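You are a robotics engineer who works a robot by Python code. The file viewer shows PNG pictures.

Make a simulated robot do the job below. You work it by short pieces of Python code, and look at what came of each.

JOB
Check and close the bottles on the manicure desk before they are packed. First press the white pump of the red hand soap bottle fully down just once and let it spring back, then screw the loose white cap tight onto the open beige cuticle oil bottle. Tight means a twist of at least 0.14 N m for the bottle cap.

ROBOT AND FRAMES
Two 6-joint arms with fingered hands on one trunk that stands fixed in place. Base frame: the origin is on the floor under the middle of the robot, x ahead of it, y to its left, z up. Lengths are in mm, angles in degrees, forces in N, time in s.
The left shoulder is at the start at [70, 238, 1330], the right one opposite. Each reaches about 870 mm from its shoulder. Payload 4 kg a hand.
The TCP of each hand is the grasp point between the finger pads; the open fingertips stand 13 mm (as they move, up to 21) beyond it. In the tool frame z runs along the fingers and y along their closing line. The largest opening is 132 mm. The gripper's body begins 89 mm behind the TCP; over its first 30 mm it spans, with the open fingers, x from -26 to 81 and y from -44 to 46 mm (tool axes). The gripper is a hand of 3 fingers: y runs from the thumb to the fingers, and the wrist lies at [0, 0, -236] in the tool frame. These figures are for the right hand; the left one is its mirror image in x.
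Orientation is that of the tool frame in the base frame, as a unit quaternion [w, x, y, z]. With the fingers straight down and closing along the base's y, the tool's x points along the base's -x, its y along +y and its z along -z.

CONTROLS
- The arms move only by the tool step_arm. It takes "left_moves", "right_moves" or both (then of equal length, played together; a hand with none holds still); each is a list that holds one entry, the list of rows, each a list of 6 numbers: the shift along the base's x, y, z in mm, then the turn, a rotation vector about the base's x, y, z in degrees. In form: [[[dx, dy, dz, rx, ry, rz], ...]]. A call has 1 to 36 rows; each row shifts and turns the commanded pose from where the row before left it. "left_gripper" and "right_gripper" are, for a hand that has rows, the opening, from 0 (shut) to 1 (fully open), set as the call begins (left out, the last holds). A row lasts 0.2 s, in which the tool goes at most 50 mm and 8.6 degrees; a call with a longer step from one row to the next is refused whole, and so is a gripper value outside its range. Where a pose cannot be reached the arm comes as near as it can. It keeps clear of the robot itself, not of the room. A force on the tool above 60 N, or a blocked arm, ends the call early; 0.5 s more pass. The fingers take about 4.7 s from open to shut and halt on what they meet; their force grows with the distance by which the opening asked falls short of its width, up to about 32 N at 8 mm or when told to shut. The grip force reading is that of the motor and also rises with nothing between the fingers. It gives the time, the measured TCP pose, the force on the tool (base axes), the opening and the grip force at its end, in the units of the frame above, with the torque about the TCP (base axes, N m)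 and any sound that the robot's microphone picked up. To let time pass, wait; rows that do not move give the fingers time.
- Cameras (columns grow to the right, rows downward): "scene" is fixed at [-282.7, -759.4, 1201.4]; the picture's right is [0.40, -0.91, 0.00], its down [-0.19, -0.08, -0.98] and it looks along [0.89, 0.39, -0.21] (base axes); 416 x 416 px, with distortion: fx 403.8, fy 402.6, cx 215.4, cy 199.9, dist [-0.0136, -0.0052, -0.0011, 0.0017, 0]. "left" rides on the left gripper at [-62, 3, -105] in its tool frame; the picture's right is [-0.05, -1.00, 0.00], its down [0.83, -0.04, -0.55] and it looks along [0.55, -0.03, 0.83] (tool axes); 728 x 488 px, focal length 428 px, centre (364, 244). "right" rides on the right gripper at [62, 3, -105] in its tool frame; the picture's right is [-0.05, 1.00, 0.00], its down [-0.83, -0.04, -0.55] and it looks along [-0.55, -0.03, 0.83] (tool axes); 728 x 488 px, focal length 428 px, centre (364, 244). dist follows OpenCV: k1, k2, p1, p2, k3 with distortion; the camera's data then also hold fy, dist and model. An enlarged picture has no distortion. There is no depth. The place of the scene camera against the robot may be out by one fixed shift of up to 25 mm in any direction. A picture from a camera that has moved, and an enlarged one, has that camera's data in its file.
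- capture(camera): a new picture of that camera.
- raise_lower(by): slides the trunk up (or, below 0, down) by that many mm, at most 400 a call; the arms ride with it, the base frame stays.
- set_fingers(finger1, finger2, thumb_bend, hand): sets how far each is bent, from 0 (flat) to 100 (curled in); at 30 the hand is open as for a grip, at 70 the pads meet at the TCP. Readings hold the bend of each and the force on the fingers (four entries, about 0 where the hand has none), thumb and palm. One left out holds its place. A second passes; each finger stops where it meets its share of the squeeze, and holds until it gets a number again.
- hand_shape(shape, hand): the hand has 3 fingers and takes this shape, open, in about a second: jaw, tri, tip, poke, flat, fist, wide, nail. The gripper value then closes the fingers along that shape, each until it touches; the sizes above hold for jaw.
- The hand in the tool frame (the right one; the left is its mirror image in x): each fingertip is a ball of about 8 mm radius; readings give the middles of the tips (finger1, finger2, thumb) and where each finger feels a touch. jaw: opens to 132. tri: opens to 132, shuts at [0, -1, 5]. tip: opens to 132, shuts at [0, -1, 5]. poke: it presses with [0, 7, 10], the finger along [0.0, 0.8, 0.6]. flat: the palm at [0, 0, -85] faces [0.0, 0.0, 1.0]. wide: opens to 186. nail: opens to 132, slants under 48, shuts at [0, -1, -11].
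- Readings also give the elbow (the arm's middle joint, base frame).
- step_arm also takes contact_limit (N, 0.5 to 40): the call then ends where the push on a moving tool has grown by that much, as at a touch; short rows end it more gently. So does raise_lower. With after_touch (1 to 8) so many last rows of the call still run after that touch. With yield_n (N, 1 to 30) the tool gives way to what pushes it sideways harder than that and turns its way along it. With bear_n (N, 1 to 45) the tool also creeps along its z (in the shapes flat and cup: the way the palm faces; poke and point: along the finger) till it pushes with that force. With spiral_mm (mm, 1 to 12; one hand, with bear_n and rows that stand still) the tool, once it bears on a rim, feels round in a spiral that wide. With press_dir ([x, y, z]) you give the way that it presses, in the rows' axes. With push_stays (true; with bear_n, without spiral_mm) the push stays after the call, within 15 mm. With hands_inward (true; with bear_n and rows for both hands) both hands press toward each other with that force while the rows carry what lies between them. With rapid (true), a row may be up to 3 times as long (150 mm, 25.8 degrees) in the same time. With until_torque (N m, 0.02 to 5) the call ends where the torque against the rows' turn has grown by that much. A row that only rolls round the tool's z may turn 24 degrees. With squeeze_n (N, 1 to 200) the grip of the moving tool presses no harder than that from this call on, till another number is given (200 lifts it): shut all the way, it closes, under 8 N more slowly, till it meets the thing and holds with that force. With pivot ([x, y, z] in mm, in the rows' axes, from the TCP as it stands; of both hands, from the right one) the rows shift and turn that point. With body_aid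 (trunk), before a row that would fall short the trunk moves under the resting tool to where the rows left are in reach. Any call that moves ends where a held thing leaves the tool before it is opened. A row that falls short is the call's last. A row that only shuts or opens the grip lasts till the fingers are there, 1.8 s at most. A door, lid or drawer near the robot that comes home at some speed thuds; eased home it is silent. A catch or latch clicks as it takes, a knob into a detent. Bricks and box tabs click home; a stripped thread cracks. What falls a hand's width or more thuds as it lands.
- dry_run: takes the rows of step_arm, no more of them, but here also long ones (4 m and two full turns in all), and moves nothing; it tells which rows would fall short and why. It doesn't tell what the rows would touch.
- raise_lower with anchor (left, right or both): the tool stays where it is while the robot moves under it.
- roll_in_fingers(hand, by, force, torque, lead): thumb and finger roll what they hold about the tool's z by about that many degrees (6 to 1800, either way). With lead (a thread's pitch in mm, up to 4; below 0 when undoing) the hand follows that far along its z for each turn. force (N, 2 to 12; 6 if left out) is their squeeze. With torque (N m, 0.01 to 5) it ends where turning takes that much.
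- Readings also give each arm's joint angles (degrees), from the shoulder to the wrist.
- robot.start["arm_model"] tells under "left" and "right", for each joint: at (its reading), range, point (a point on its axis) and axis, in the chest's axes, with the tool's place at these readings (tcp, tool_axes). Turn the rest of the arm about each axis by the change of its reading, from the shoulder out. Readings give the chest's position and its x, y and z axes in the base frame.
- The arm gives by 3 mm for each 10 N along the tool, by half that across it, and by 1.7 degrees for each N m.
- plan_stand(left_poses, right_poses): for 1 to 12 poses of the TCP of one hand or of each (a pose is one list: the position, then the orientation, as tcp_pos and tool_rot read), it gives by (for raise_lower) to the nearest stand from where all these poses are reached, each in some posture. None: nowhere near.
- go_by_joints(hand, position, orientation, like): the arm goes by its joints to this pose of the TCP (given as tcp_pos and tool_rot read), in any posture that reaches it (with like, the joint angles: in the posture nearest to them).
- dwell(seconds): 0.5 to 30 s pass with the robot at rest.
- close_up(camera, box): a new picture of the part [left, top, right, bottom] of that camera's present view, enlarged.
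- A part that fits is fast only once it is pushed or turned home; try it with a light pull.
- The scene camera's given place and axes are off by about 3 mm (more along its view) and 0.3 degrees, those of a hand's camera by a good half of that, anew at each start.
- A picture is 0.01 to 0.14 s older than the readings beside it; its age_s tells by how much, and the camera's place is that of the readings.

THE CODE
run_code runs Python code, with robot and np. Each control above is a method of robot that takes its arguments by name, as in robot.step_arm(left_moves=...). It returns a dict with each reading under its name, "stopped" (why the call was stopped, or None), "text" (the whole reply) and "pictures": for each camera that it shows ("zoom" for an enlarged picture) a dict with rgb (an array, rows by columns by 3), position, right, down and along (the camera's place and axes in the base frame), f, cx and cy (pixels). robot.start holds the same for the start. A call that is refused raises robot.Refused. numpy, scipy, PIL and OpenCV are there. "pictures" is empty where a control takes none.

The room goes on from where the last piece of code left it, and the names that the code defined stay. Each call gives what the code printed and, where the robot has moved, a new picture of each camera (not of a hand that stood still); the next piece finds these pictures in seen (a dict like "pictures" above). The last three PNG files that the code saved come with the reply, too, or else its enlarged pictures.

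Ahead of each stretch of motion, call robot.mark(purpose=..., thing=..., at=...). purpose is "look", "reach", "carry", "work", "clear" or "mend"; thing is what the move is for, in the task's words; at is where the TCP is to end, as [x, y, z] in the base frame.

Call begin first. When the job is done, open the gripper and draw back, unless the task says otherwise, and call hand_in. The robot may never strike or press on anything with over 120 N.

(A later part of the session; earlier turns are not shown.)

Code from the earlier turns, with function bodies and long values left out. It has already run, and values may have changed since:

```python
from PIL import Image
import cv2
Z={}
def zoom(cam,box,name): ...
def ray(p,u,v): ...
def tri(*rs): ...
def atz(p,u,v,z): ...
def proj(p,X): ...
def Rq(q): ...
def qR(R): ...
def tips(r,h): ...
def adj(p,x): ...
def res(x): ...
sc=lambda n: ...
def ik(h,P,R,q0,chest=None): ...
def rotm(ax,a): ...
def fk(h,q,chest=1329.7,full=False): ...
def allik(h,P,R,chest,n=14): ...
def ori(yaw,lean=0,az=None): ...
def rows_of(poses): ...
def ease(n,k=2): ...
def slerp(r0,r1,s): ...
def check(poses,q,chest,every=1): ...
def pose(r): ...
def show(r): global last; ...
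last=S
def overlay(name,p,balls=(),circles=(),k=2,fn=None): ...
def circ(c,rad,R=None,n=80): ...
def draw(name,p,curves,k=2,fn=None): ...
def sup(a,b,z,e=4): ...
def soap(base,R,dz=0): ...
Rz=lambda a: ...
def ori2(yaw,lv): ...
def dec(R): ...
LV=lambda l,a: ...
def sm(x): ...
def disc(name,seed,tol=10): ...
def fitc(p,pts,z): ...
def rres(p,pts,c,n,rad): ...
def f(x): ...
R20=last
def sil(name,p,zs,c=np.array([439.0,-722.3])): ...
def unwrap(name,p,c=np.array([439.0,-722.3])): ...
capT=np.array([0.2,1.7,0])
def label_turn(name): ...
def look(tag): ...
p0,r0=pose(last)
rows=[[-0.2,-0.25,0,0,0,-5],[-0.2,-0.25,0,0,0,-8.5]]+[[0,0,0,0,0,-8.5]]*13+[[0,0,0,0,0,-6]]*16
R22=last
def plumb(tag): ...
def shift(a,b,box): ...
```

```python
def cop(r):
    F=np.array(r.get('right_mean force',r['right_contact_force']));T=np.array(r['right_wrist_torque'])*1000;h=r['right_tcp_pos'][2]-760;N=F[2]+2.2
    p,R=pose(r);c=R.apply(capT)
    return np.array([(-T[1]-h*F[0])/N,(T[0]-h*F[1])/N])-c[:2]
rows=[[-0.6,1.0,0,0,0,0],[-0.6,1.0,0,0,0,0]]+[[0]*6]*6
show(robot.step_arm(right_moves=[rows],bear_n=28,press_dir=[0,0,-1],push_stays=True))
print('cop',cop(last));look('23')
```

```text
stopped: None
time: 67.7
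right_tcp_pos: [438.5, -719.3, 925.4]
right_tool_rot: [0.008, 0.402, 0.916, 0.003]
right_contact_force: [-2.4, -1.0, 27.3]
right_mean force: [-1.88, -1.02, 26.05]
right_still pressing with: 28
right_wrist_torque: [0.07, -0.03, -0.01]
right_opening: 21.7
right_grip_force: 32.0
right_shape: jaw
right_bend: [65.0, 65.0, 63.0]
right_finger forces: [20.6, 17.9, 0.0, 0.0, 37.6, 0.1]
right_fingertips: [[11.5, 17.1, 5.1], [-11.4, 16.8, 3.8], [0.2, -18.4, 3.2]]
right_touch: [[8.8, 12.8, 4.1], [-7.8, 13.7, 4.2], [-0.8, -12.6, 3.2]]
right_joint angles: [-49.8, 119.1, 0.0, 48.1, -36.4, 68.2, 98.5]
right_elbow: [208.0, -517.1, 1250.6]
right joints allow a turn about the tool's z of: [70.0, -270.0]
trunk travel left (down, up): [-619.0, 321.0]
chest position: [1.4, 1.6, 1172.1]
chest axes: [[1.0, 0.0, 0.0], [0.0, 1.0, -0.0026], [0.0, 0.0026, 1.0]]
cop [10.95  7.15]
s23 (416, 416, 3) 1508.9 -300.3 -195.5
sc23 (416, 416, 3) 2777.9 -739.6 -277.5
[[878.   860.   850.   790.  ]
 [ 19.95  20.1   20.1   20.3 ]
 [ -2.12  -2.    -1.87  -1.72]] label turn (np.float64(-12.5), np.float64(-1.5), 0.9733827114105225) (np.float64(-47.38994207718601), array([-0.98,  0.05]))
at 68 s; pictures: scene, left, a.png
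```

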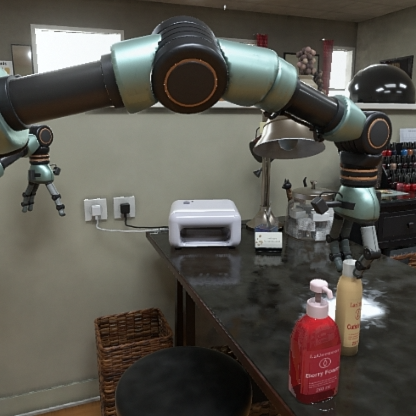

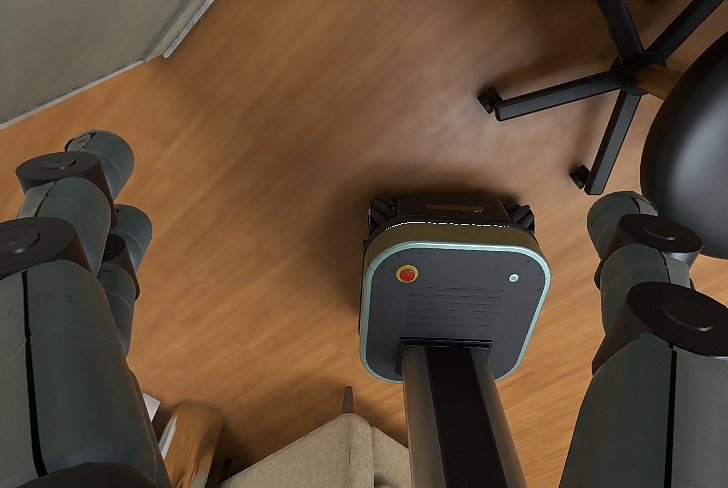

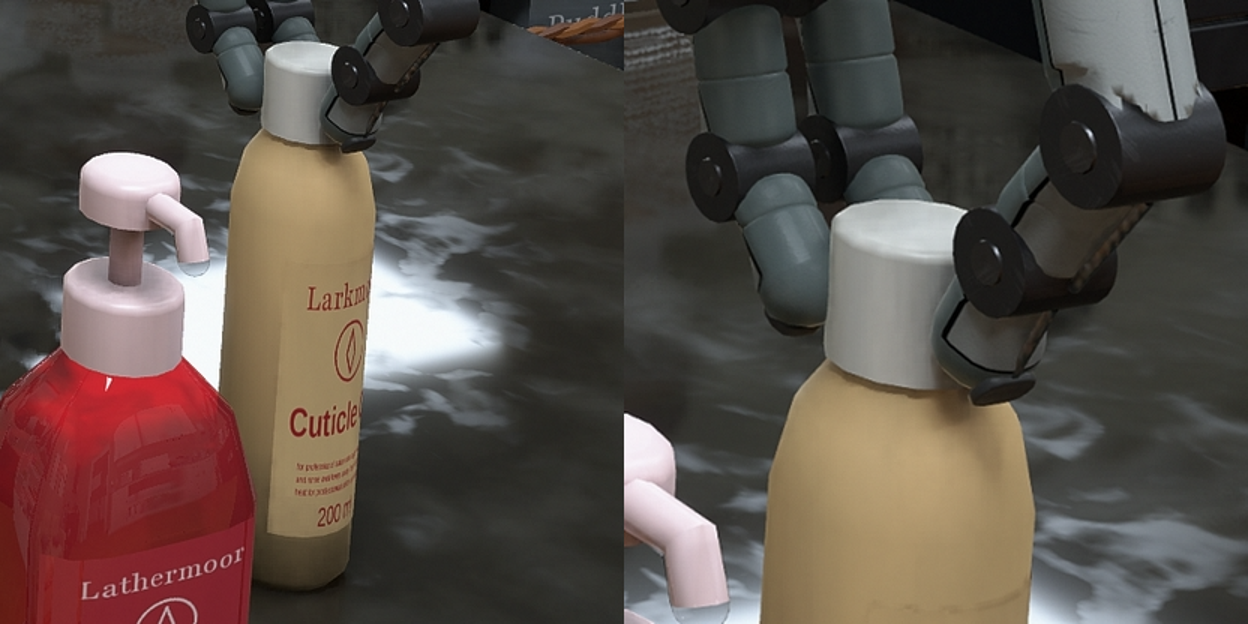

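```python
p0,r0=pose(last)
rows=[[-0.5,-0.6,0,0,0,0],[-0.4,-0.5,0,0,0,-0.5]]+[[0,0,0,0,0,-1.3]]*11
show(robot.step_arm(right_moves=[rows],bear_n=30,press_dir=[0,0,-1],until_torque=0.2,pivot=[float(x) for x in r0.apply(capT)]))
print('cop',cop(last));look('24')
```

```text
stopped: stopped in row 11 (right hand): the torque grew by the amount asked; the commanded pose is now the measured one
time: 71.9
right_tcp_pos: [440.7, -721.8, 926.6]
right_tool_rot: [0.01, 0.489, 0.872, 0.003]
right_contact_force: [-0.8, 1.6, 9.5]
right_wrist_torque: [0.13, -0.03, 0.01]
right_opening: 21.7
right_grip_force: 32.3
right_shape: jaw
right_bend: [65.0, 65.0, 63.0]
right_finger forces: [20.8, 16.0, 0.0, 0.0, 32.4, 0.0]
right_fingertips: [[11.5, 17.1, 5.1], [-12.4, 17.9, 5.3], [0.2, -18.4, 3.2]]
right_touch: [[9.8, 12.8, 4.9], [-7.8, 14.3, 4.2], [-0.6, -12.8, 3.6]]
right_joint angles: [-48.0, 118.7, 0.0, 49.1, -38.1, 68.2, 110.4]
right_elbow: [207.0, -519.0, 1253.0]
right joints allow a turn about the tool's z of: [60.0, -280.0]
trunk travel left (down, up): [-619.0, 321.0]
chest position: [3.0, -0.3, 1171.9]
chest axes: [[1.0, 0.0001, -0.0027], [-0.0001, 1.0, 0.0005], [0.0027, -0.0005, 1.0]]
stopped in row 11 (right hand): the torque grew by the amount asked; the commanded pose is now the measured one
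cop [ 12.61 -12.73]
s24 (416, 416, 3) 1508.9 -300.3 -195.5
sc24 (416, 416, 3) 2777.9 -739.6 -277.5
[[878.   860.   850.   790.  ]
 [ 21.35  21.1   20.85  20.15]
 [ -0.62  -0.87  -1.    -1.77]] label turn (np.float64(-18.25), np.float64(-2.25), 0.927172839641571) (np.float64(-58.56565715102291), array([-1.17,  0.26]))
at 72 s; pictures: scene, right, a.png
```

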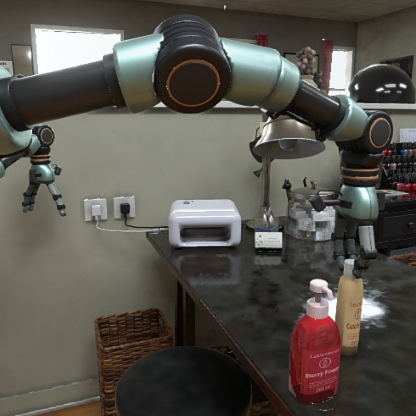

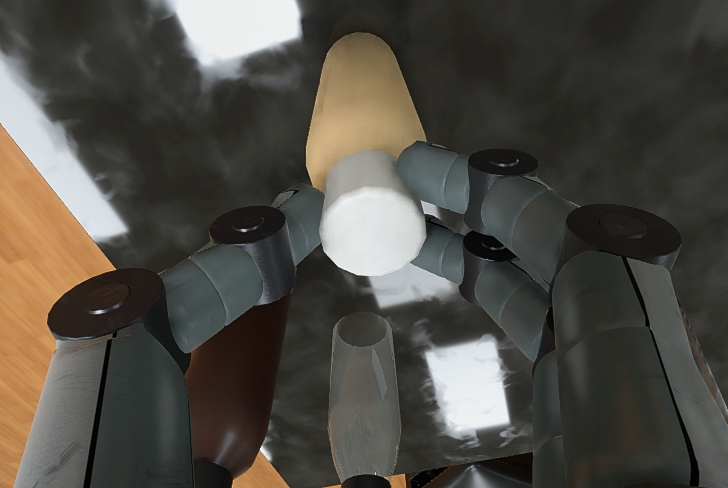

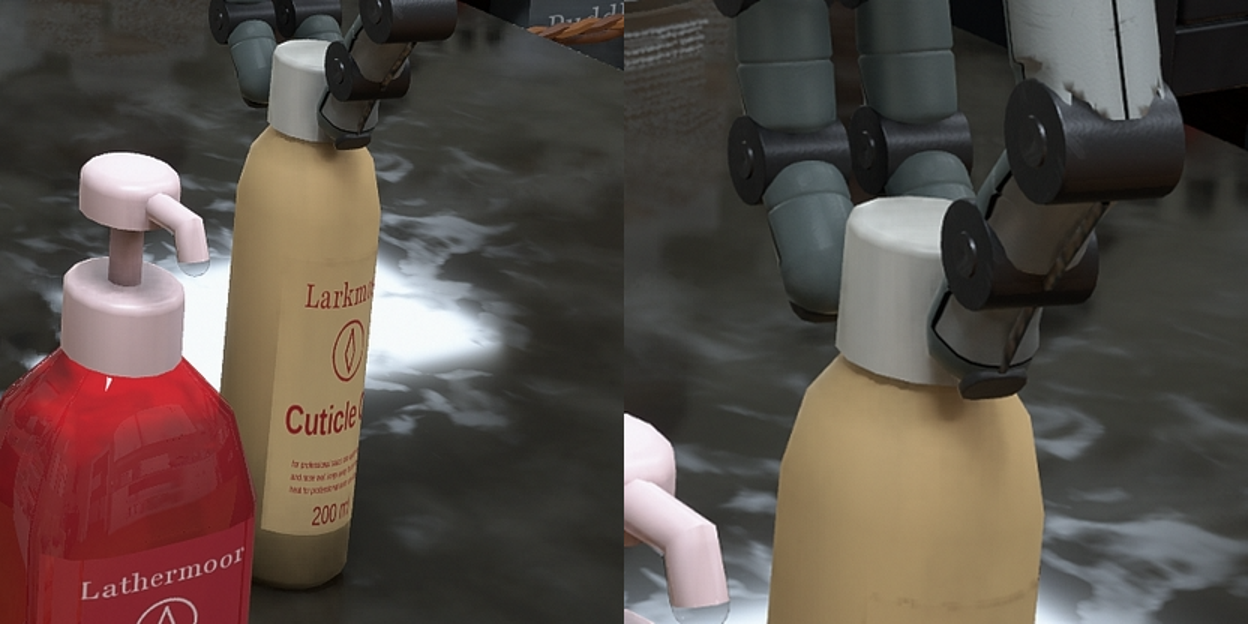

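```python
R24=last
zoom('right',[235,20,505,200],'r24');zoom('right',[235,60,505,280],'r24c')
Image.fromarray(np.vstack([Z[n]['rgb'][300:488,200:540] for n in ('r20b','r22','r24')])).resize((1020,1692),Image.BICUBIC).save('a.png')
def un(n):
    du,dv=shift('s16',n,[176,374,246,404]);d=atz(sc(n),205+du,396+dv,760)-atz(sc(n),205,396,760)
    o,t=sil(n,sc(n),(800,790,780));o0,_=sil('s16',sc('s16'),(800,790,780));c=np.array([439.0,-722.3])+d[:2]
    c=c+t[:2]*((o-o0)[:,2].mean()-d[:2]@t[:2]);return unwrap(n,sc(n),c)
ref=un('s16').astype(np.float32);fa=(ref[...,0]-ref[...,1])/(ref[...,0]+10)
for n in ('s21','s22','s23','s24'):
    b=un(n).astype(np.float32);fb=(b[...,0]-b[...,1])/(b[...,0]+10)
    m=cv2.matchTemplate(fb,fa[230:410,410:560],cv2.TM_CCOEFF_NORMED);j,i=np.unravel_index(m.argmax(),m.shape);print(n,(i-410)*.25,(j-230)*.25,m.max())
Image.fromarray(np.hstack([Z[n]['rgb'] for n in ('s20','sc22','sc24')])).resize((1872,624),Image.BICUBIC).save('b.png')
```

```text
r24 (488, 728, 3) 1154.1 347.8 605.3
r24c (488, 728, 3) 949.5 350.7 408.1
s21 -1.25 -0.25 0.97065735
s22 -11.5 -0.25 0.9535335
s23 -12.5 0.0 0.9679081
s24 -15.25 -0.5 0.94004893
at 72 s; pictures: a.png, b.png
```

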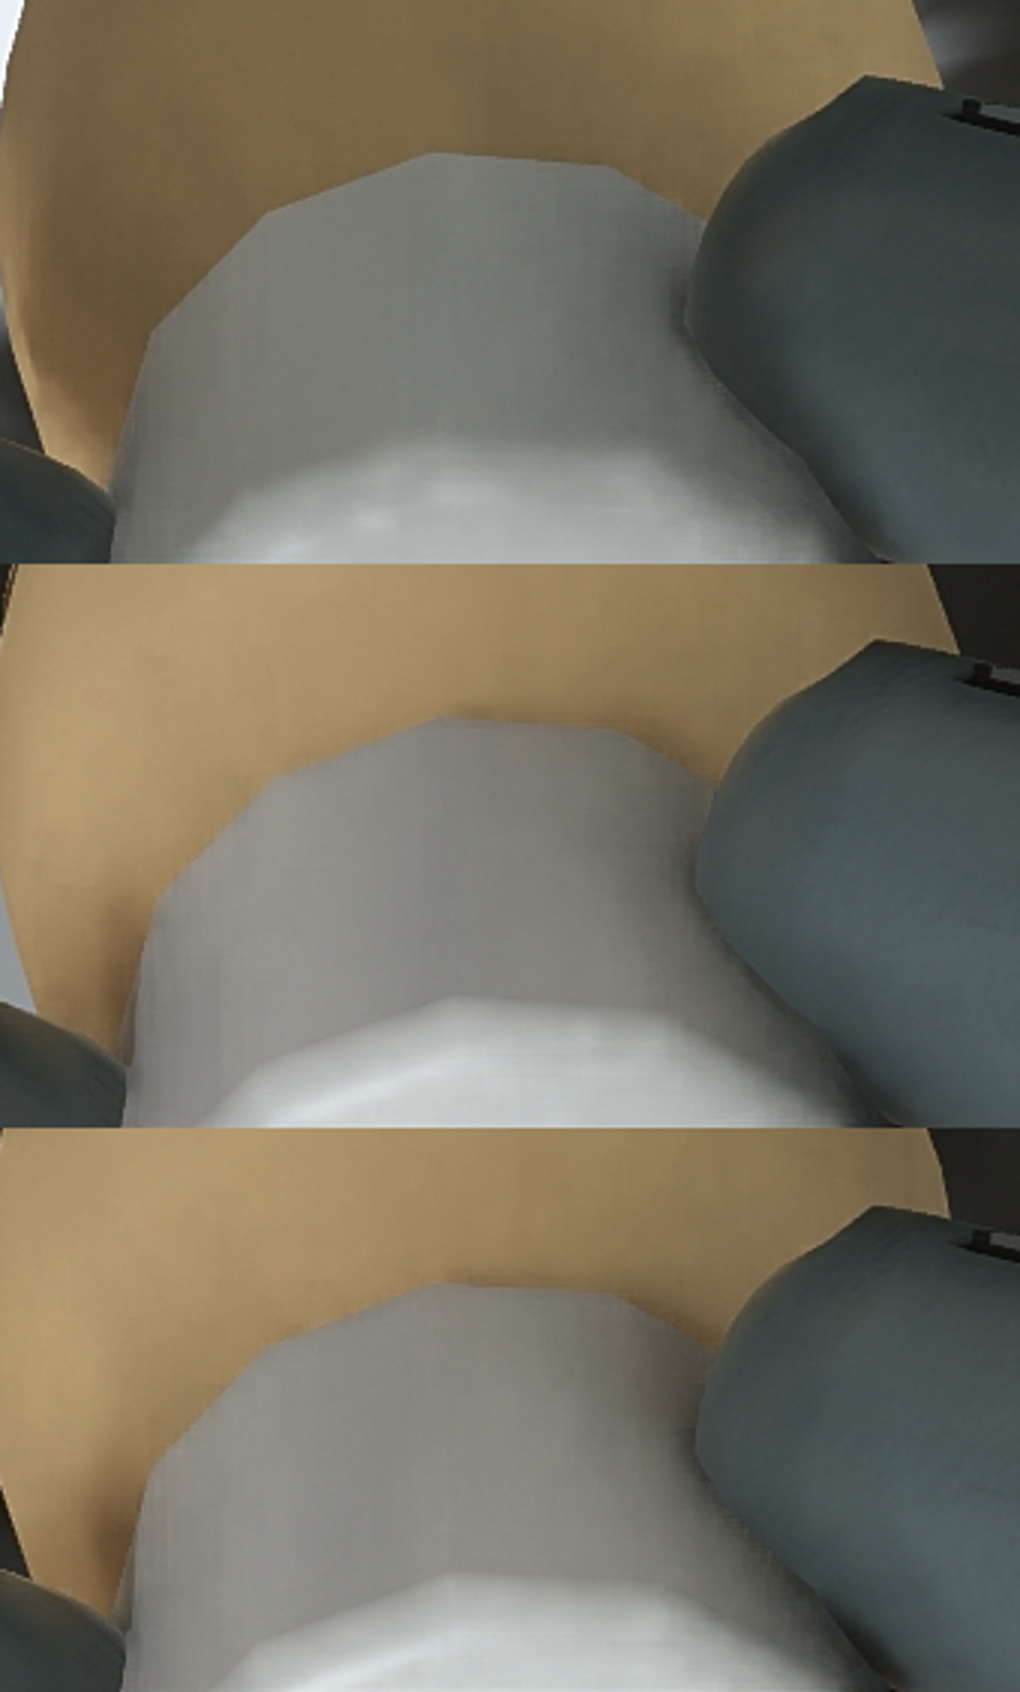

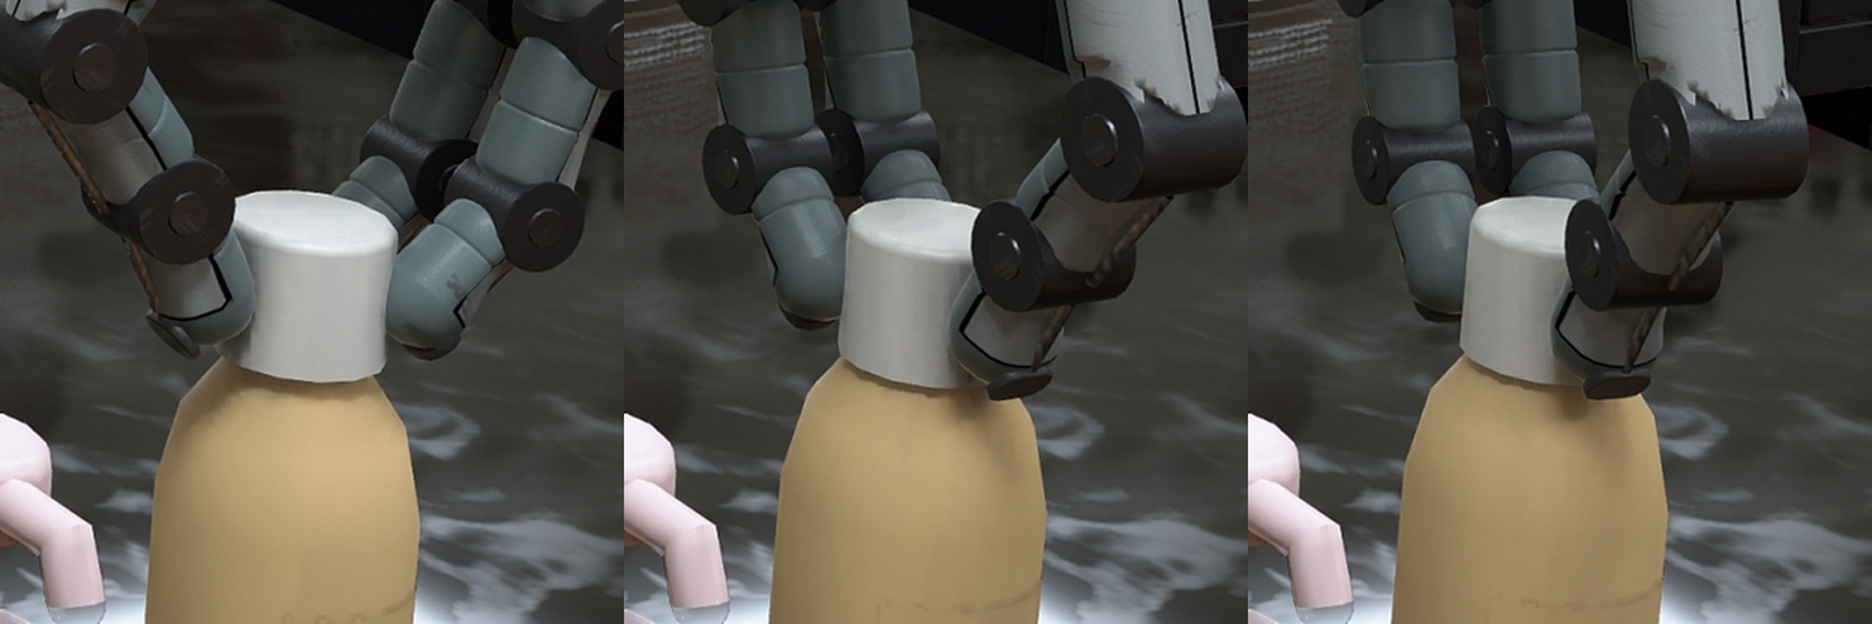

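```python
p0,r0=pose(last)
rows=[[-0.3,0,0,0,0,0]]+[[0]*6]*3+[[0,0,0,0,0,-1.3]]*6
show(robot.step_arm(right_moves=[rows],bear_n=35,press_dir=[0,0,-1],push_stays=True,until_torque=0.3,pivot=[float(x) for x in r0.apply(capT)]))
print('cop',cop(last));look('25')
b=un('s25').astype(np.float32);fb=(b[...,0]-b[...,1])/(b[...,0]+10)
m=cv2.matchTemplate(fb,fa[230:410,410:560],cv2.TM_CCOEFF_NORMED);j,i=np.unravel_index(m.argmax(),m.shape);print((i-410)*.25,(j-230)*.25,m.max())
```

```text
stopped: None
time: 75.3
right_tcp_pos: [441.7, -717.9, 925.5]
right_tool_rot: [0.014, 0.543, 0.839, 0.004]
right_contact_force: [-3.2, 2.2, 34.0]
right_still pressing with: 35
right_wrist_torque: [0.08, -0.04, 0.11]
right_opening: 22.8
right_grip_force: 31.9
right_shape: jaw
right_bend: [65.0, 65.0, 63.0]
right_finger forces: [24.2, 16.8, 0.0, 0.0, 39.0, 0.0]
right_fingertips: [[11.8, 17.7, 4.0], [-12.0, 17.3, 4.3], [0.0, -18.4, 1.7]]
right_touch: [[9.1, 12.8, 4.9], [-8.2, 14.5, 3.5], [0.3, -11.6, 3.4]]
right_joint angles: [-50.3, 119.2, 0.0, 48.2, -36.0, 67.2, 116.9]
right_elbow: [209.4, -515.2, 1249.9]
right joints allow a turn about the tool's z of: [50.0, -290.0]
trunk travel left (down, up): [-619.0, 321.0]
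chest position: [-0.4, 5.1, 1173.1]
chest axes: [[1.0, 0.0, 0.0009], [0.0, 1.0, -0.0045], [-0.0009, 0.0045, 1.0]]
cop [14.27 -8.73]
s25 (416, 416, 3) 1508.9 -300.3 -195.5
sc25 (416, 416, 3) 2777.9 -739.6 -277.5
[[878.  860.  850.  790. ]
 [ 19.2  19.4  19.3  19.1]
 [ -2.7  -2.6  -2.6  -3. ]] label turn (np.float64(-23.25), np.float64(-3.0), 0.9566696286201477) (np.float64(-65.82181136076657), array([-1.6 ,  0.49]))
-22.0 -0.25 0.95699406
at 75 s; pictures: scene, right, left, a.png
```

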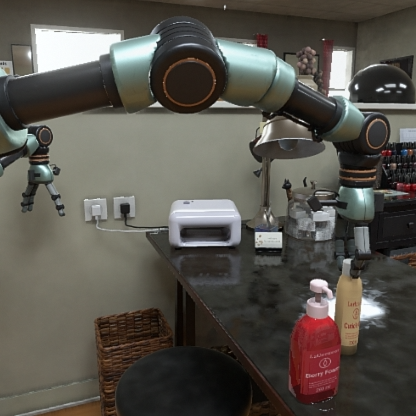

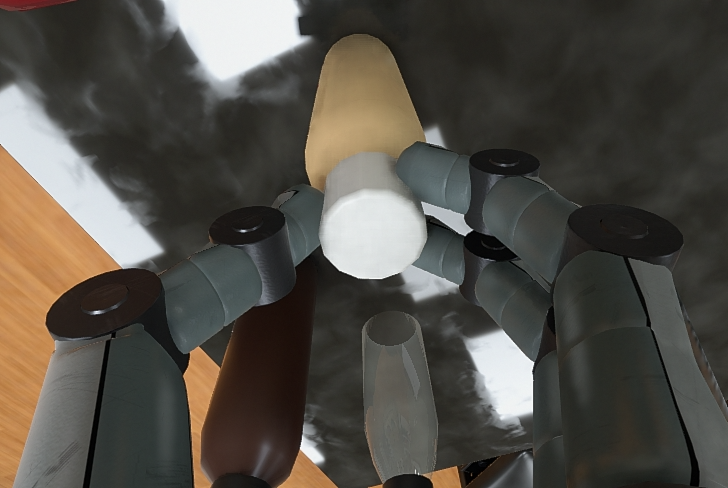

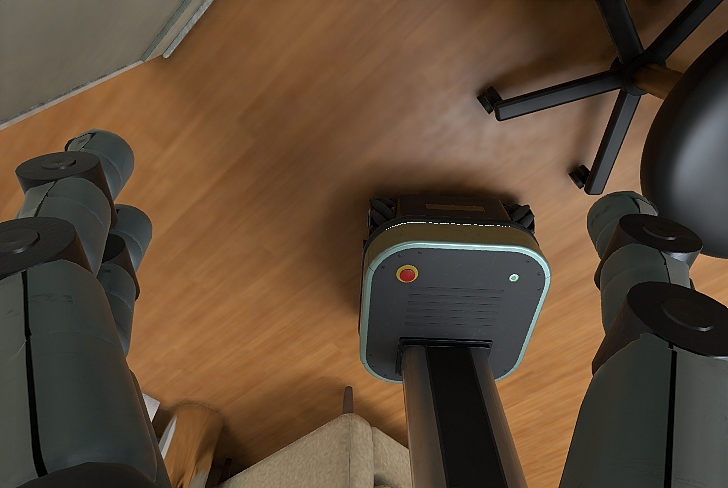

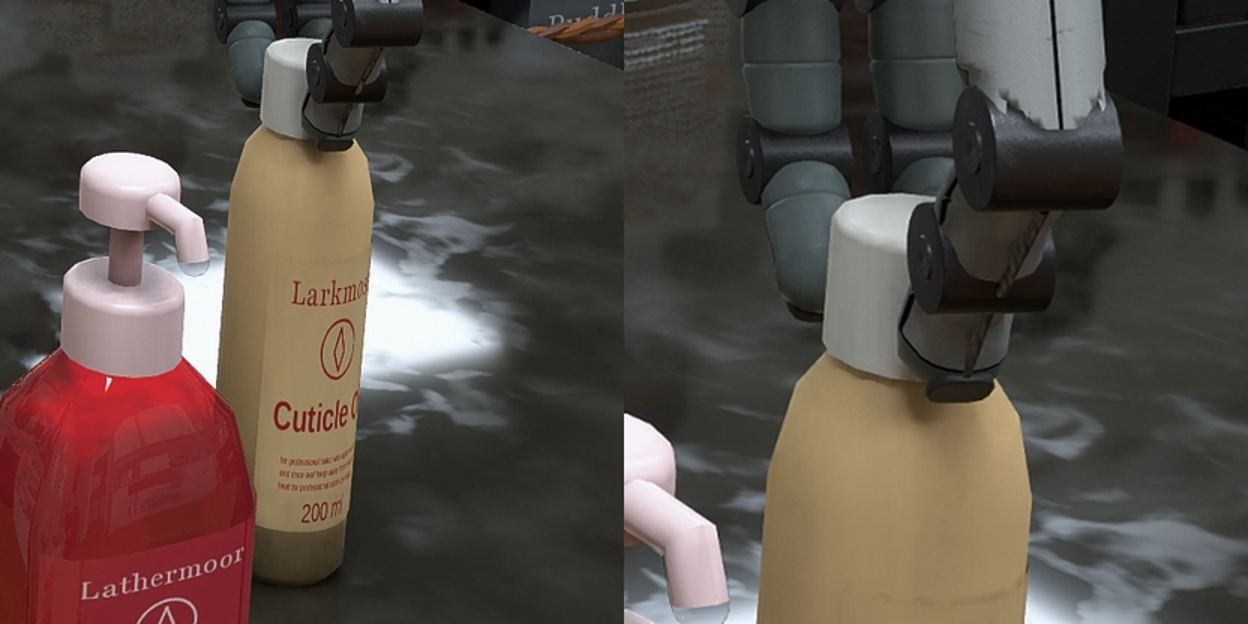

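```python
p0,r0=pose(last)
rows=[[-0.9,0.55,0,0,0,0],[-0.9,0.55,0,0,0,0]]+[[0,0,0,0,0,-1.3]]*5
show(robot.step_arm(right_moves=[rows],bear_n=35,press_dir=[0,0,-1],push_stays=True,until_torque=0.22,pivot=[float(x) for x in r0.apply(capT)]))
print('cop',cop(last));look('26')
b=un('s26').astype(np.float32);fb=(b[...,0]-b[...,1])/(b[...,0]+10)
m=cv2.matchTemplate(fb,fa[230:410,410:560],cv2.TM_CCOEFF_NORMED);j,i=np.unravel_index(m.argmax(),m.shape);print((i-410)*.25,(j-230)*.25,m.max())
```

```text
stopped: None
time: 77.0
right_tcp_pos: [440.0, -716.7, 924.4]
right_tool_rot: [0.016, 0.588, 0.809, 0.004]
right_contact_force: [-1.5, 0.7, 35.5]
right_still pressing with: 35
right_wrist_torque: [0.09, -0.08, 0.23]
right_opening: 22.9
right_grip_force: 31.9
right_shape: jaw
right_bend: [65.0, 65.0, 63.0]
right_finger forces: [25.2, 17.3, 0.0, 0.0, 38.5, 0.0]
right_fingertips: [[11.8, 17.7, 4.0], [-10.8, 16.6, 4.6], [0.6, -17.4, 1.9]]
right_touch: [[9.6, 13.2, 4.4], [-7.6, 14.2, 4.5], [0.2, -12.1, 3.8]]
right_joint angles: [-48.8, 118.7, 0.0, 49.6, -37.8, 66.6, 124.2]
right_elbow: [205.5, -521.1, 1253.0]
right joints allow a turn about the tool's z of: [40.0, -290.0]
trunk travel left (down, up): [-619.0, 321.0]
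chest position: [-0.3, 4.7, 1173.0]
chest axes: [[1.0, 0.0, 0.0007], [0.0, 1.0, -0.0042], [-0.0007, 0.0042, 1.0]]
cop [ 7.11 -1.38]
s26 (416, 416, 3) 1508.9 -300.3 -195.5
sc26 (416, 416, 3) 2777.9 -739.6 -277.5
[[878.   860.   850.   790.  ]
 [ 18.55  18.75  18.65  18.7 ]
 [ -3.4   -3.3   -3.32  -2.12]] label turn (np.float64(-24.5), np.float64(-2.5), 0.9641104936599731) (np.float64(-72.0210508043987), array([-1.75,  0.71]))
-24.0 0.0 0.9615255
at 77 s; pictures: scene, right, a.png
```

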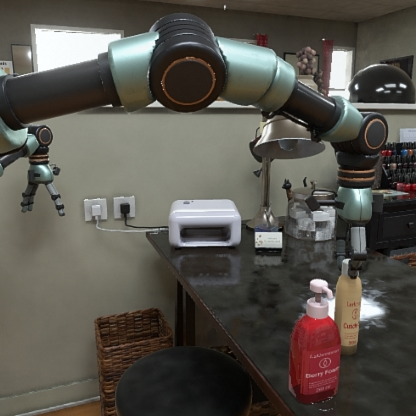

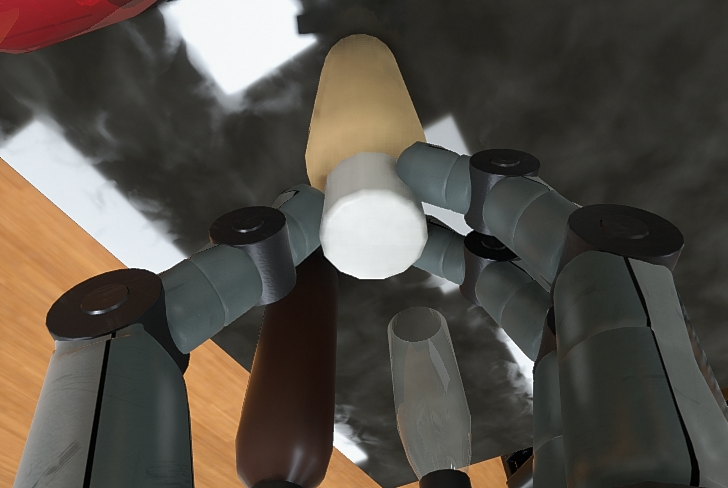

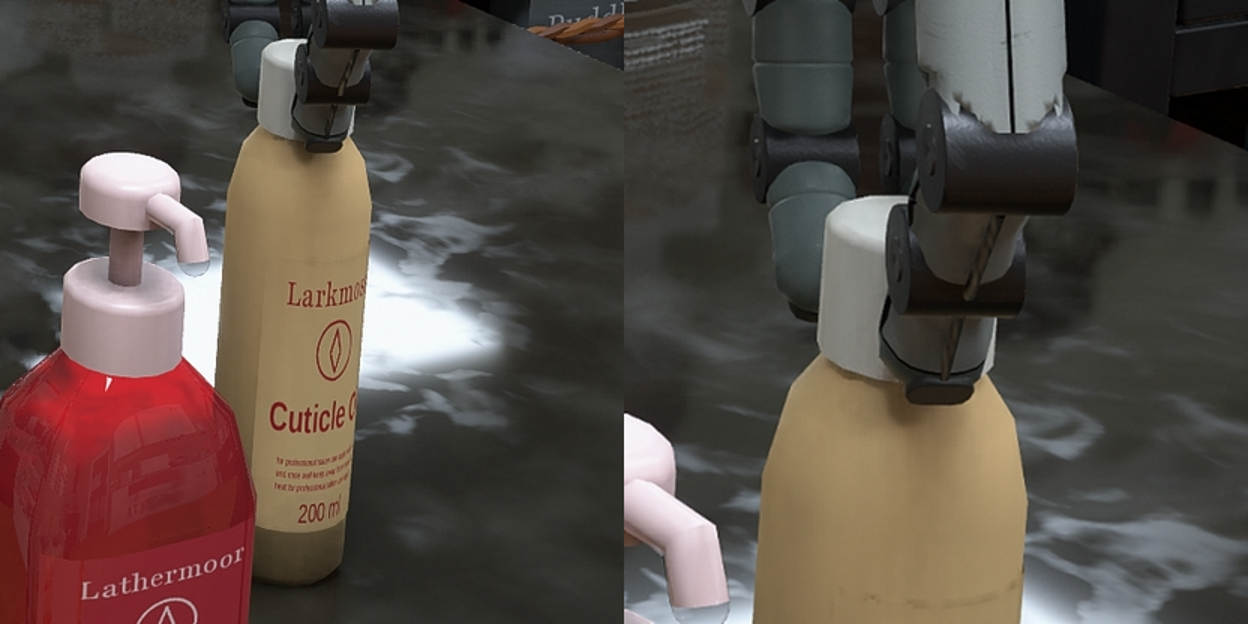

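```python
robot.mark(purpose='work',thing='white cap on the beige cuticle oil bottle',at=[441,-719,932])
show(robot.step_arm(right_moves=[[[0]*6]*4],bear_n=2,press_dir=[0,0,-1]))
if last['right_contact_force'][2]<8:
    show(robot.step_arm(right_moves=[[[0,0,2,0,0,0],[0,0,2.5,0,0,0],[0,0,1.5,0,0,0]]+[[0]*6]*2]))
look('27')
```

```text
stopped: None
time: 78.2
right_tcp_pos: [437.8, -720.0, 925.8]
right_tool_rot: [0.01, 0.592, 0.806, 0.005]
right_contact_force: [-0.2, 1.5, 3.4]
right_mean force: [0.54, 1.39, 13.55]
right_wrist_torque: [0.09, -0.13, 0.02]
right_opening: 22.2
right_grip_force: 32.3
right_shape: jaw
right_bend: [65.0, 65.0, 63.0]
right_finger forces: [20.1, 16.6, 0.0, 0.1, 30.8, 0.0]
right_fingertips: [[11.9, 17.1, 4.6], [-11.0, 17.1, 5.9], [0.4, -17.7, 2.7]]
right_touch: [[8.7, 12.9, 4.5], [-8.3, 14.2, 5.1], [-0.8, -12.5, 2.9]]
right_joint angles: [-46.5, 117.9, 0.0, 50.4, -39.8, 68.1, 125.4]
right_elbow: [201.0, -522.8, 1252.4]
right joints allow a turn about the tool's z of: [40.0, -290.0]
trunk travel left (down, up): [-619.0, 321.0]
chest position: [4.8, -0.1, 1172.4]
chest axes: [[1.0, 0.0, -0.0028], [0.0, 1.0, 0.0006], [0.0028, -0.0006, 1.0]]
stopped: None
time: 79.3
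right_tcp_pos: [438.8, -720.6, 928.5]
right_tool_rot: [0.006, 0.594, 0.805, 0.003]
right_contact_force: [-0.2, -1.5, -2.1]
right_mean force: [-0.05, -0.2, -1.8]
right_wrist_torque: [-0.04, -0.04, 0.02]
right_opening: 21.7
right_grip_force: 32.2
right_shape: jaw
right_bend: [65.0, 64.0, 63.0]
right_finger forces: [17.6, 15.9, 0.0, 0.0, 28.9, 0.0]
right_fingertips: [[11.9, 17.1, 4.6], [-12.4, 17.8, 5.3], [0.4, -17.7, 2.7]]
right_touch: [[8.5, 13.3, 4.6], [-7.9, 13.4, 4.9], [-1.0, -11.8, 3.2]]
right_joint angles: [-45.8, 117.9, 0.0, 50.6, -40.6, 68.7, 125.9]
right_elbow: [199.2, -521.2, 1254.1]
right joints allow a turn about the tool's z of: [40.0, -290.0]
trunk travel left (down, up): [-619.0, 321.0]
chest position: [3.2, -2.2, 1173.9]
chest axes: [[1.0, 0.0, -0.0033], [0.0, 1.0, 0.0017], [0.0033, -0.0017, 1.0]]
s27 (416, 416, 3) 1508.9 -300.3 -195.5
sc27 (416, 416, 3) 2777.9 -739.6 -277.5
[[878.   860.   850.   790.  ]
 [ 22.4   22.6   22.6   23.  ]
 [  0.28   0.43   0.53   0.23]] label turn (np.float64(-26.75), np.float64(-2.5), 0.9374431371688843) (np.float64(-72.84635661815138), array([-0.76,  0.13]))
at 79 s; pictures: scene, right, left, a.png
```

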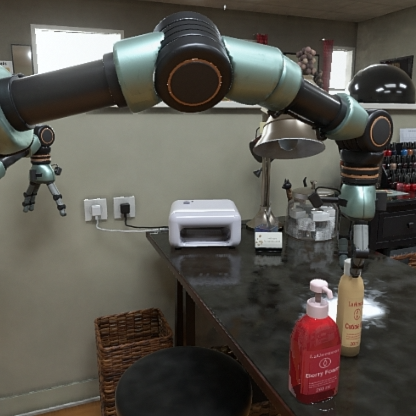

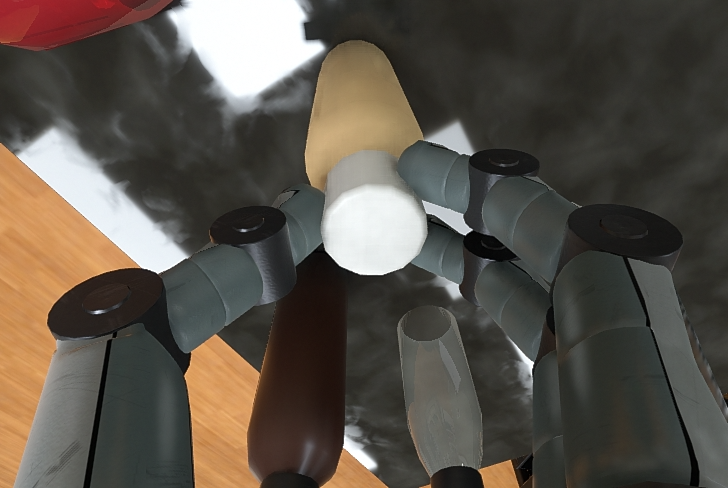

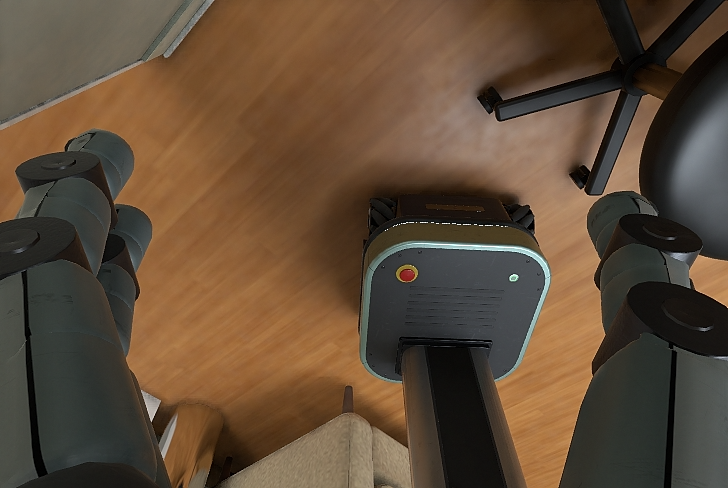

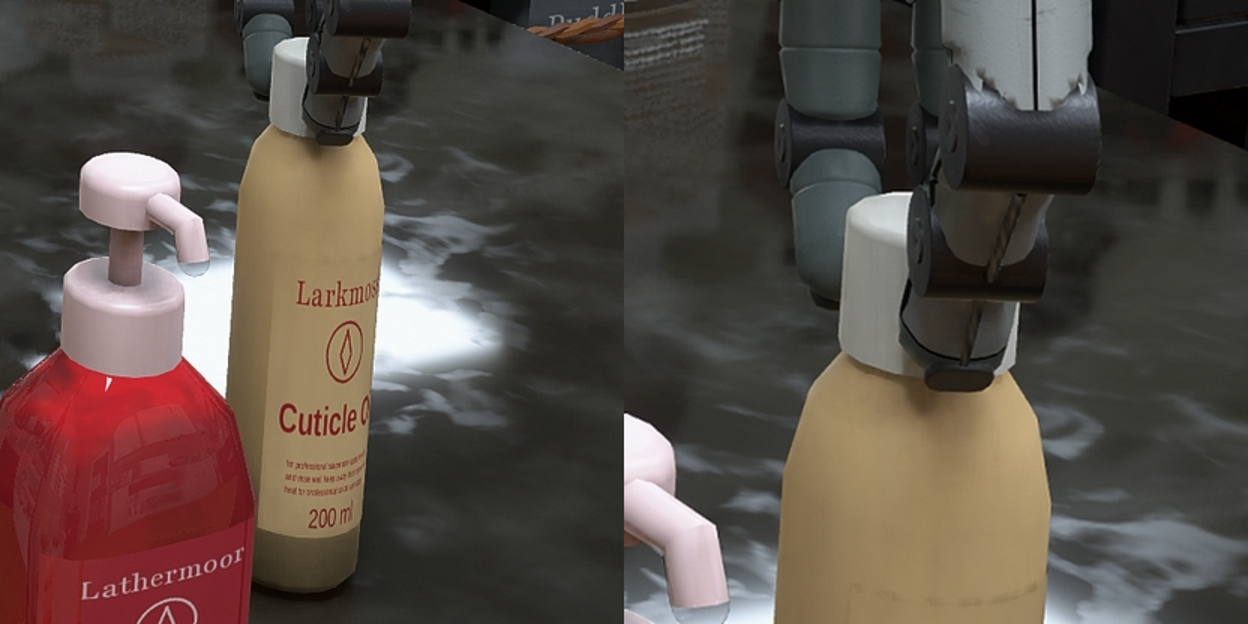

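```python
rows=[[0.6,-2.8,1,0,0,3.5],[1,-4.6,0,0,0,5.5],[1,-4.4,0,0,0,5.5],[0.4,-2.2,-1,0,0,3]]+[[0,0,-1,0,0,0]]*7
d=robot.dry_run(right_moves=[rows]);print(d['text'])
if 'every row' in d['text']:
    robot.mark(purpose='carry',thing='beige cuticle oil bottle',at=[442,-735,926])
    show(robot.step_arm(right_moves=[rows],contact_limit=2.5))
    zoom('scene',[306,252,416,362],'s28')
```

```text
every row is in reach
right fingertips at the last pose, as now bent (base frame): [[448.0, -715.0, 917.0], [462.0, -734.0, 917.0], [426.0, -745.0, 919.0]]
stopped: stopped in row 10 (right hand): the force on the tool changed by as much as was asked; the commanded pose now lies on the row's line, as far along as the tool got
time: 81.9
right_tcp_pos: [440.2, -734.7, 926.3]
right_tool_rot: [0.006, 0.465, 0.885, 0.004]
right_contact_force: [0.2, 0.0, -0.4]
right_wrist_torque: [-0.01, 0.0, -0.02]
right_opening: 21.7
right_grip_force: 31.7
right_shape: jaw
right_bend: [65.0, 64.0, 63.0]
right_finger forces: [18.5, 15.8, 0.0, 0.0, 29.8, 0.1]
right_fingertips: [[11.9, 17.1, 4.6], [-12.4, 17.8, 5.3], [0.4, -17.7, 2.7]]
right_touch: [[8.4, 13.0, 5.2], [-8.1, 14.2, 4.3], [-1.0, -12.1, 3.0]]
right_joint angles: [-54.6, 120.5, 0.0, 41.6, -31.1, 70.6, 102.3]
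right_elbow: [215.2, -515.7, 1243.3]
right joints allow a turn about the tool's z of: [70.0, -270.0]
trunk travel left (down, up): [-619.0, 321.0]
chest position: [3.0, -1.9, 1174.0]
chest axes: [[1.0, 0.0, -0.003], [0.0, 1.0, 0.0015], [0.003, -0.0015, 1.0]]
stopped in row 10 (right hand): the force on the tool changed by as much as was asked; the commanded pose now lies on the row's line, as far along as the tool got
s28 (416, 416, 3) 1507.7 -337.4 -195.4
at 82 s; pictures: scene, right, 170_zoom.png
```

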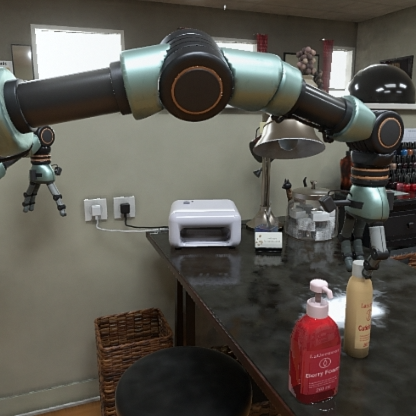

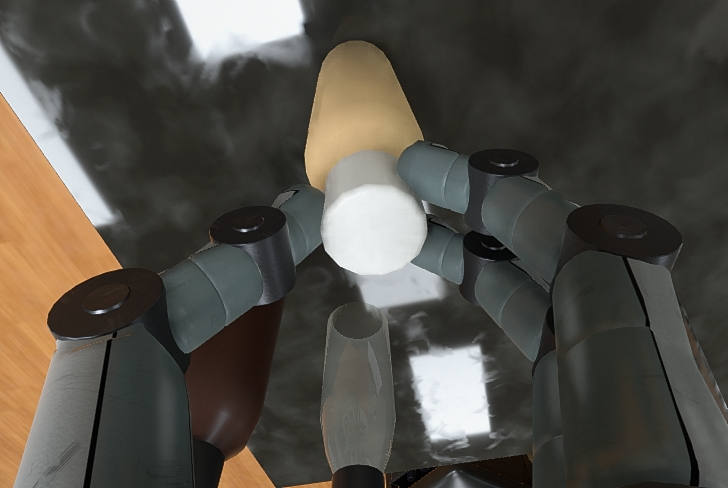

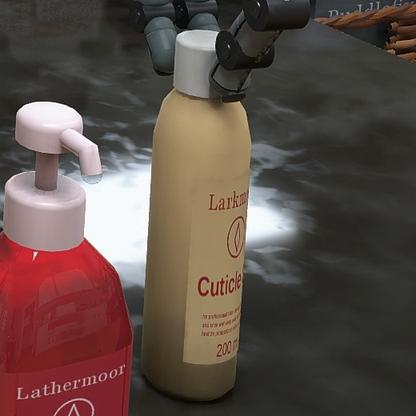

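```python
p0,r0=pose(last);p1=np.array([445,-620,1085.])
poses=[(np.r_[p0[:2]+(p1-p0)[:2]*s**2.5,p0[2]+(p1[2]-p0[2])*(1-(1-s)**1.3)],r0) for s in ease(9)]
check(poses,last['right_joint angles'],1174,1)
d=robot.dry_run(right_moves=[rows_of(poses)]);print(d['text'])
if 'every row' in d['text']:
    robot.mark(purpose='clear',thing='beige cuticle oil bottle',at=[float(x) for x in p1])
    show(robot.step_arm(right_moves=[[[0]*6]],right_gripper=0.4))
    if last['right_opening']>42:
        show(robot.step_arm(right_moves=[rows_of(poses)],right_gripper=1.0))
zoom('scene',[260,255,400,410],'s29');zoom('scene',[333,248,393,308],'sc29');zoom('scene',[290,265,345,320],'sp29')
Image.fromarray(np.hstack([Z['s_all']['rgb'],Z['s29']['rgb']])).resize((1456,728),Image.BICUBIC).save('a.png')
Image.fromarray(np.hstack([Z['s_pump']['rgb'],Z['sp29']['rgb'],Z['sc29']['rgb']])).save('b.png')
```

```text
code54:3: RuntimeWarning: invalid value encountered in scalar power
  poses=[(np.r_[p0[:2]+(p1-p0)[:2]*s**2.5,p0[2]+(p1[2]-p0[2])*(1-(1-s)**1.3)],r0) for s in ease(9)]
0 [ 440.2 -734.7  926.3] [-57.26 121.24   0.    39.67 -28.55  70.74 101.22] err 0.0 d 619 elb [ 225.96 -511.23 1239.21]
1 [ 440.2  -734.64  936.05] [-55.63 121.19   0.    39.78 -29.79  71.8  101.63] err 0.0 d 618 elb [ 223.87 -511.36 1243.52]
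2 [ 440.24 -733.82  955.12] [-52.44 121.2    0.    40.07 -32.13  73.87 102.48] err 0.0 d 618 elb [ 219.82 -511.35 1251.99]
3 [ 440.41 -729.7   982.53] [-47.37 121.32   0.    41.35 -35.77  76.63 104.2 ] err 0.0 d 616 elb [ 212.8  -511.   1265.32]
4 [ 440.78 -720.91 1008.33] [-41.55 121.45   0.    44.18 -39.9   78.91 106.87] err 0.0 d 612 elb [ 203.26 -510.63 1279.79]
5 [ 441.38 -706.39 1032.25] [-35.02 121.53   0.    48.74 -44.36  80.81 110.73] err 0.0 d 604 elb [ 190.64 -510.39 1294.59]
6 [ 442.27 -685.24 1053.86] [-28.16 121.61   0.    54.82 -48.65  82.46 115.78] err 0.0 d 592 elb [ 175.63 -510.16 1308.47]
7 [ 443.46 -656.68 1072.35] [-21.55 121.83   0.    62.15 -52.14  83.79 121.92] err 0.0 d 576 elb [ 159.88 -509.52 1320.72]
8 [ 444.45 -633.17 1081.97] [-17.59 122.15   0.    67.62 -53.76  84.3  126.55] err 0.0 d 562 elb [ 150.01 -508.58 1328.01]
Traceback (most recent call last):
  File "code54", line 4, in <module>
    check(poses,last['right_joint angles'],1174,1)
    ~~~~~^^^^^^^^^^^^^^^^^^^^^^^^^^^^^^^^^^^^^^^^^
  File "code9", line 17, in check
    q,e=ik('right',np.array(p,float),r,q,chest);pts=fk('right',q,chest,True)[2]
        ~~^^^^^^^^^^^^^^^^^^^^^^^^^^^^^^^^^^^^^
  File "code6", line 24, in ik
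    s=least_squares(f,x0,bounds=(rg[:,0],rg[:,1]));q=np.zeros(7);q[idx]=s.x
ValueError: Residuals are not finite in the initial point.
at 82 s; pictures: none, as the robot has not moved
```

```python
poses=[(np.r_[p0[:2]+(p1-p0)[:2]*s**2.5,p0[2]+(p1[2]-p0[2])*(1-(1-s)**1.3)],r0) for s in np.clip(ease(9),0,1)]
d=robot.dry_run(right_moves=[rows_of(poses)]);print(d['text'])
if 'every row' in d['text']:
    robot.mark(purpose='clear',thing='beige cuticle oil bottle',at=[float(x) for x in p1])
    show(robot.step_arm(right_moves=[[[0]*6]],right_gripper=0.4))
    if last['right_opening']>42:
        show(robot.step_arm(right_moves=[rows_of(poses)],right_gripper=1.0))
zoom('scene',[260,255,400,410],'s29');zoom('scene',[333,248,393,308],'sc29');zoom('scene',[290,265,345,320],'sp29')
Image.fromarray(np.hstack([Z['s_all']['rgb'],Z['s29']['rgb']])).resize((1456,728),Image.BICUBIC).save('a.png')
Image.fromarray(np.hstack([Z['s_pump']['rgb'],Z['sp29']['rgb'],Z['sc29']['rgb']])).save('b.png')
```

```text
every row is in reach
right fingertips at the last pose, as now bent (base frame): [[452.0, -600.0, 1080.0], [467.0, -619.0, 1080.0], [430.0, -630.0, 1081.0]]
stopped: None
time: 83.2
right_tcp_pos: [440.4, -734.6, 926.4]
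right_tool_rot: [0.006, 0.465, 0.885, 0.004]
right_contact_force: [-0.4, 1.1, 0.8]
right_mean force: [-0.16, 0.01, -0.03]
right_wrist_torque: [-0.01, -0.03, -0.01]
right_opening: 52.8
right_grip_force: 0.0
right_shape: jaw
right_bend: [54.0, 54.0, 54.0]
right_finger forces: [0.0, 0.0, 0.0, 0.0, 0.0, 0.0]
right_fingertips: [[11.2, 34.5, 4.4], [-11.4, 34.5, 5.4], [0.7, -34.2, 4.2]]
right_joint angles: [-54.6, 120.6, 0.0, 41.6, -31.1, 70.6, 102.3]
right_elbow: [215.2, -515.7, 1243.3]
right joints allow a turn about the tool's z of: [70.0, -270.0]
trunk travel left (down, up): [-619.0, 321.0]
chest position: [3.1, -1.9, 1174.0]
chest axes: [[1.0, 0.0, -0.0031], [0.0, 1.0, 0.0014], [0.0031, -0.0014, 1.0]]
stopped: None
time: 85.6
right_tcp_pos: [444.4, -618.6, 1085.6]
right_tool_rot: [0.006, 0.465, 0.885, 0.003]
right_contact_force: [0.2, 0.2, -0.9]
right_wrist_torque: [0.01, -0.02, -0.01]
right_opening: 131.2
right_grip_force: 0.1
right_shape: jaw
right_bend: [30.0, 30.0, 30.0]
right_finger forces: [0.1, 0.1, 0.0, 0.0, 0.1, 0.0]
right_fingertips: [[12.7, 74.3, 5.4], [-12.1, 73.8, 5.5], [0.0, -74.6, 4.3]]
right_joint angles: [-13.9, 121.7, 0.0, 72.0, -55.6, 84.9, 130.2]
right_elbow: [138.2, -511.0, 1333.0]
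right joints allow a turn about the tool's z of: [40.0, -300.0]
trunk travel left (down, up): [-619.0, 321.0]
chest position: [2.8, -1.8, 1174.0]
chest axes: [[1.0, 0.0, -0.0029], [0.0, 1.0, 0.0014], [0.0029, -0.0014, 1.0]]
s29 (416, 416, 3) 1068.2 -96.6 -146.3
sc29 (416, 416, 3) 2774.0 -807.5 -331.9
sp29 (416, 416, 3) 3024.6 -557.5 -489.4
at 86 s; pictures: scene, right, a.png, b.png
```

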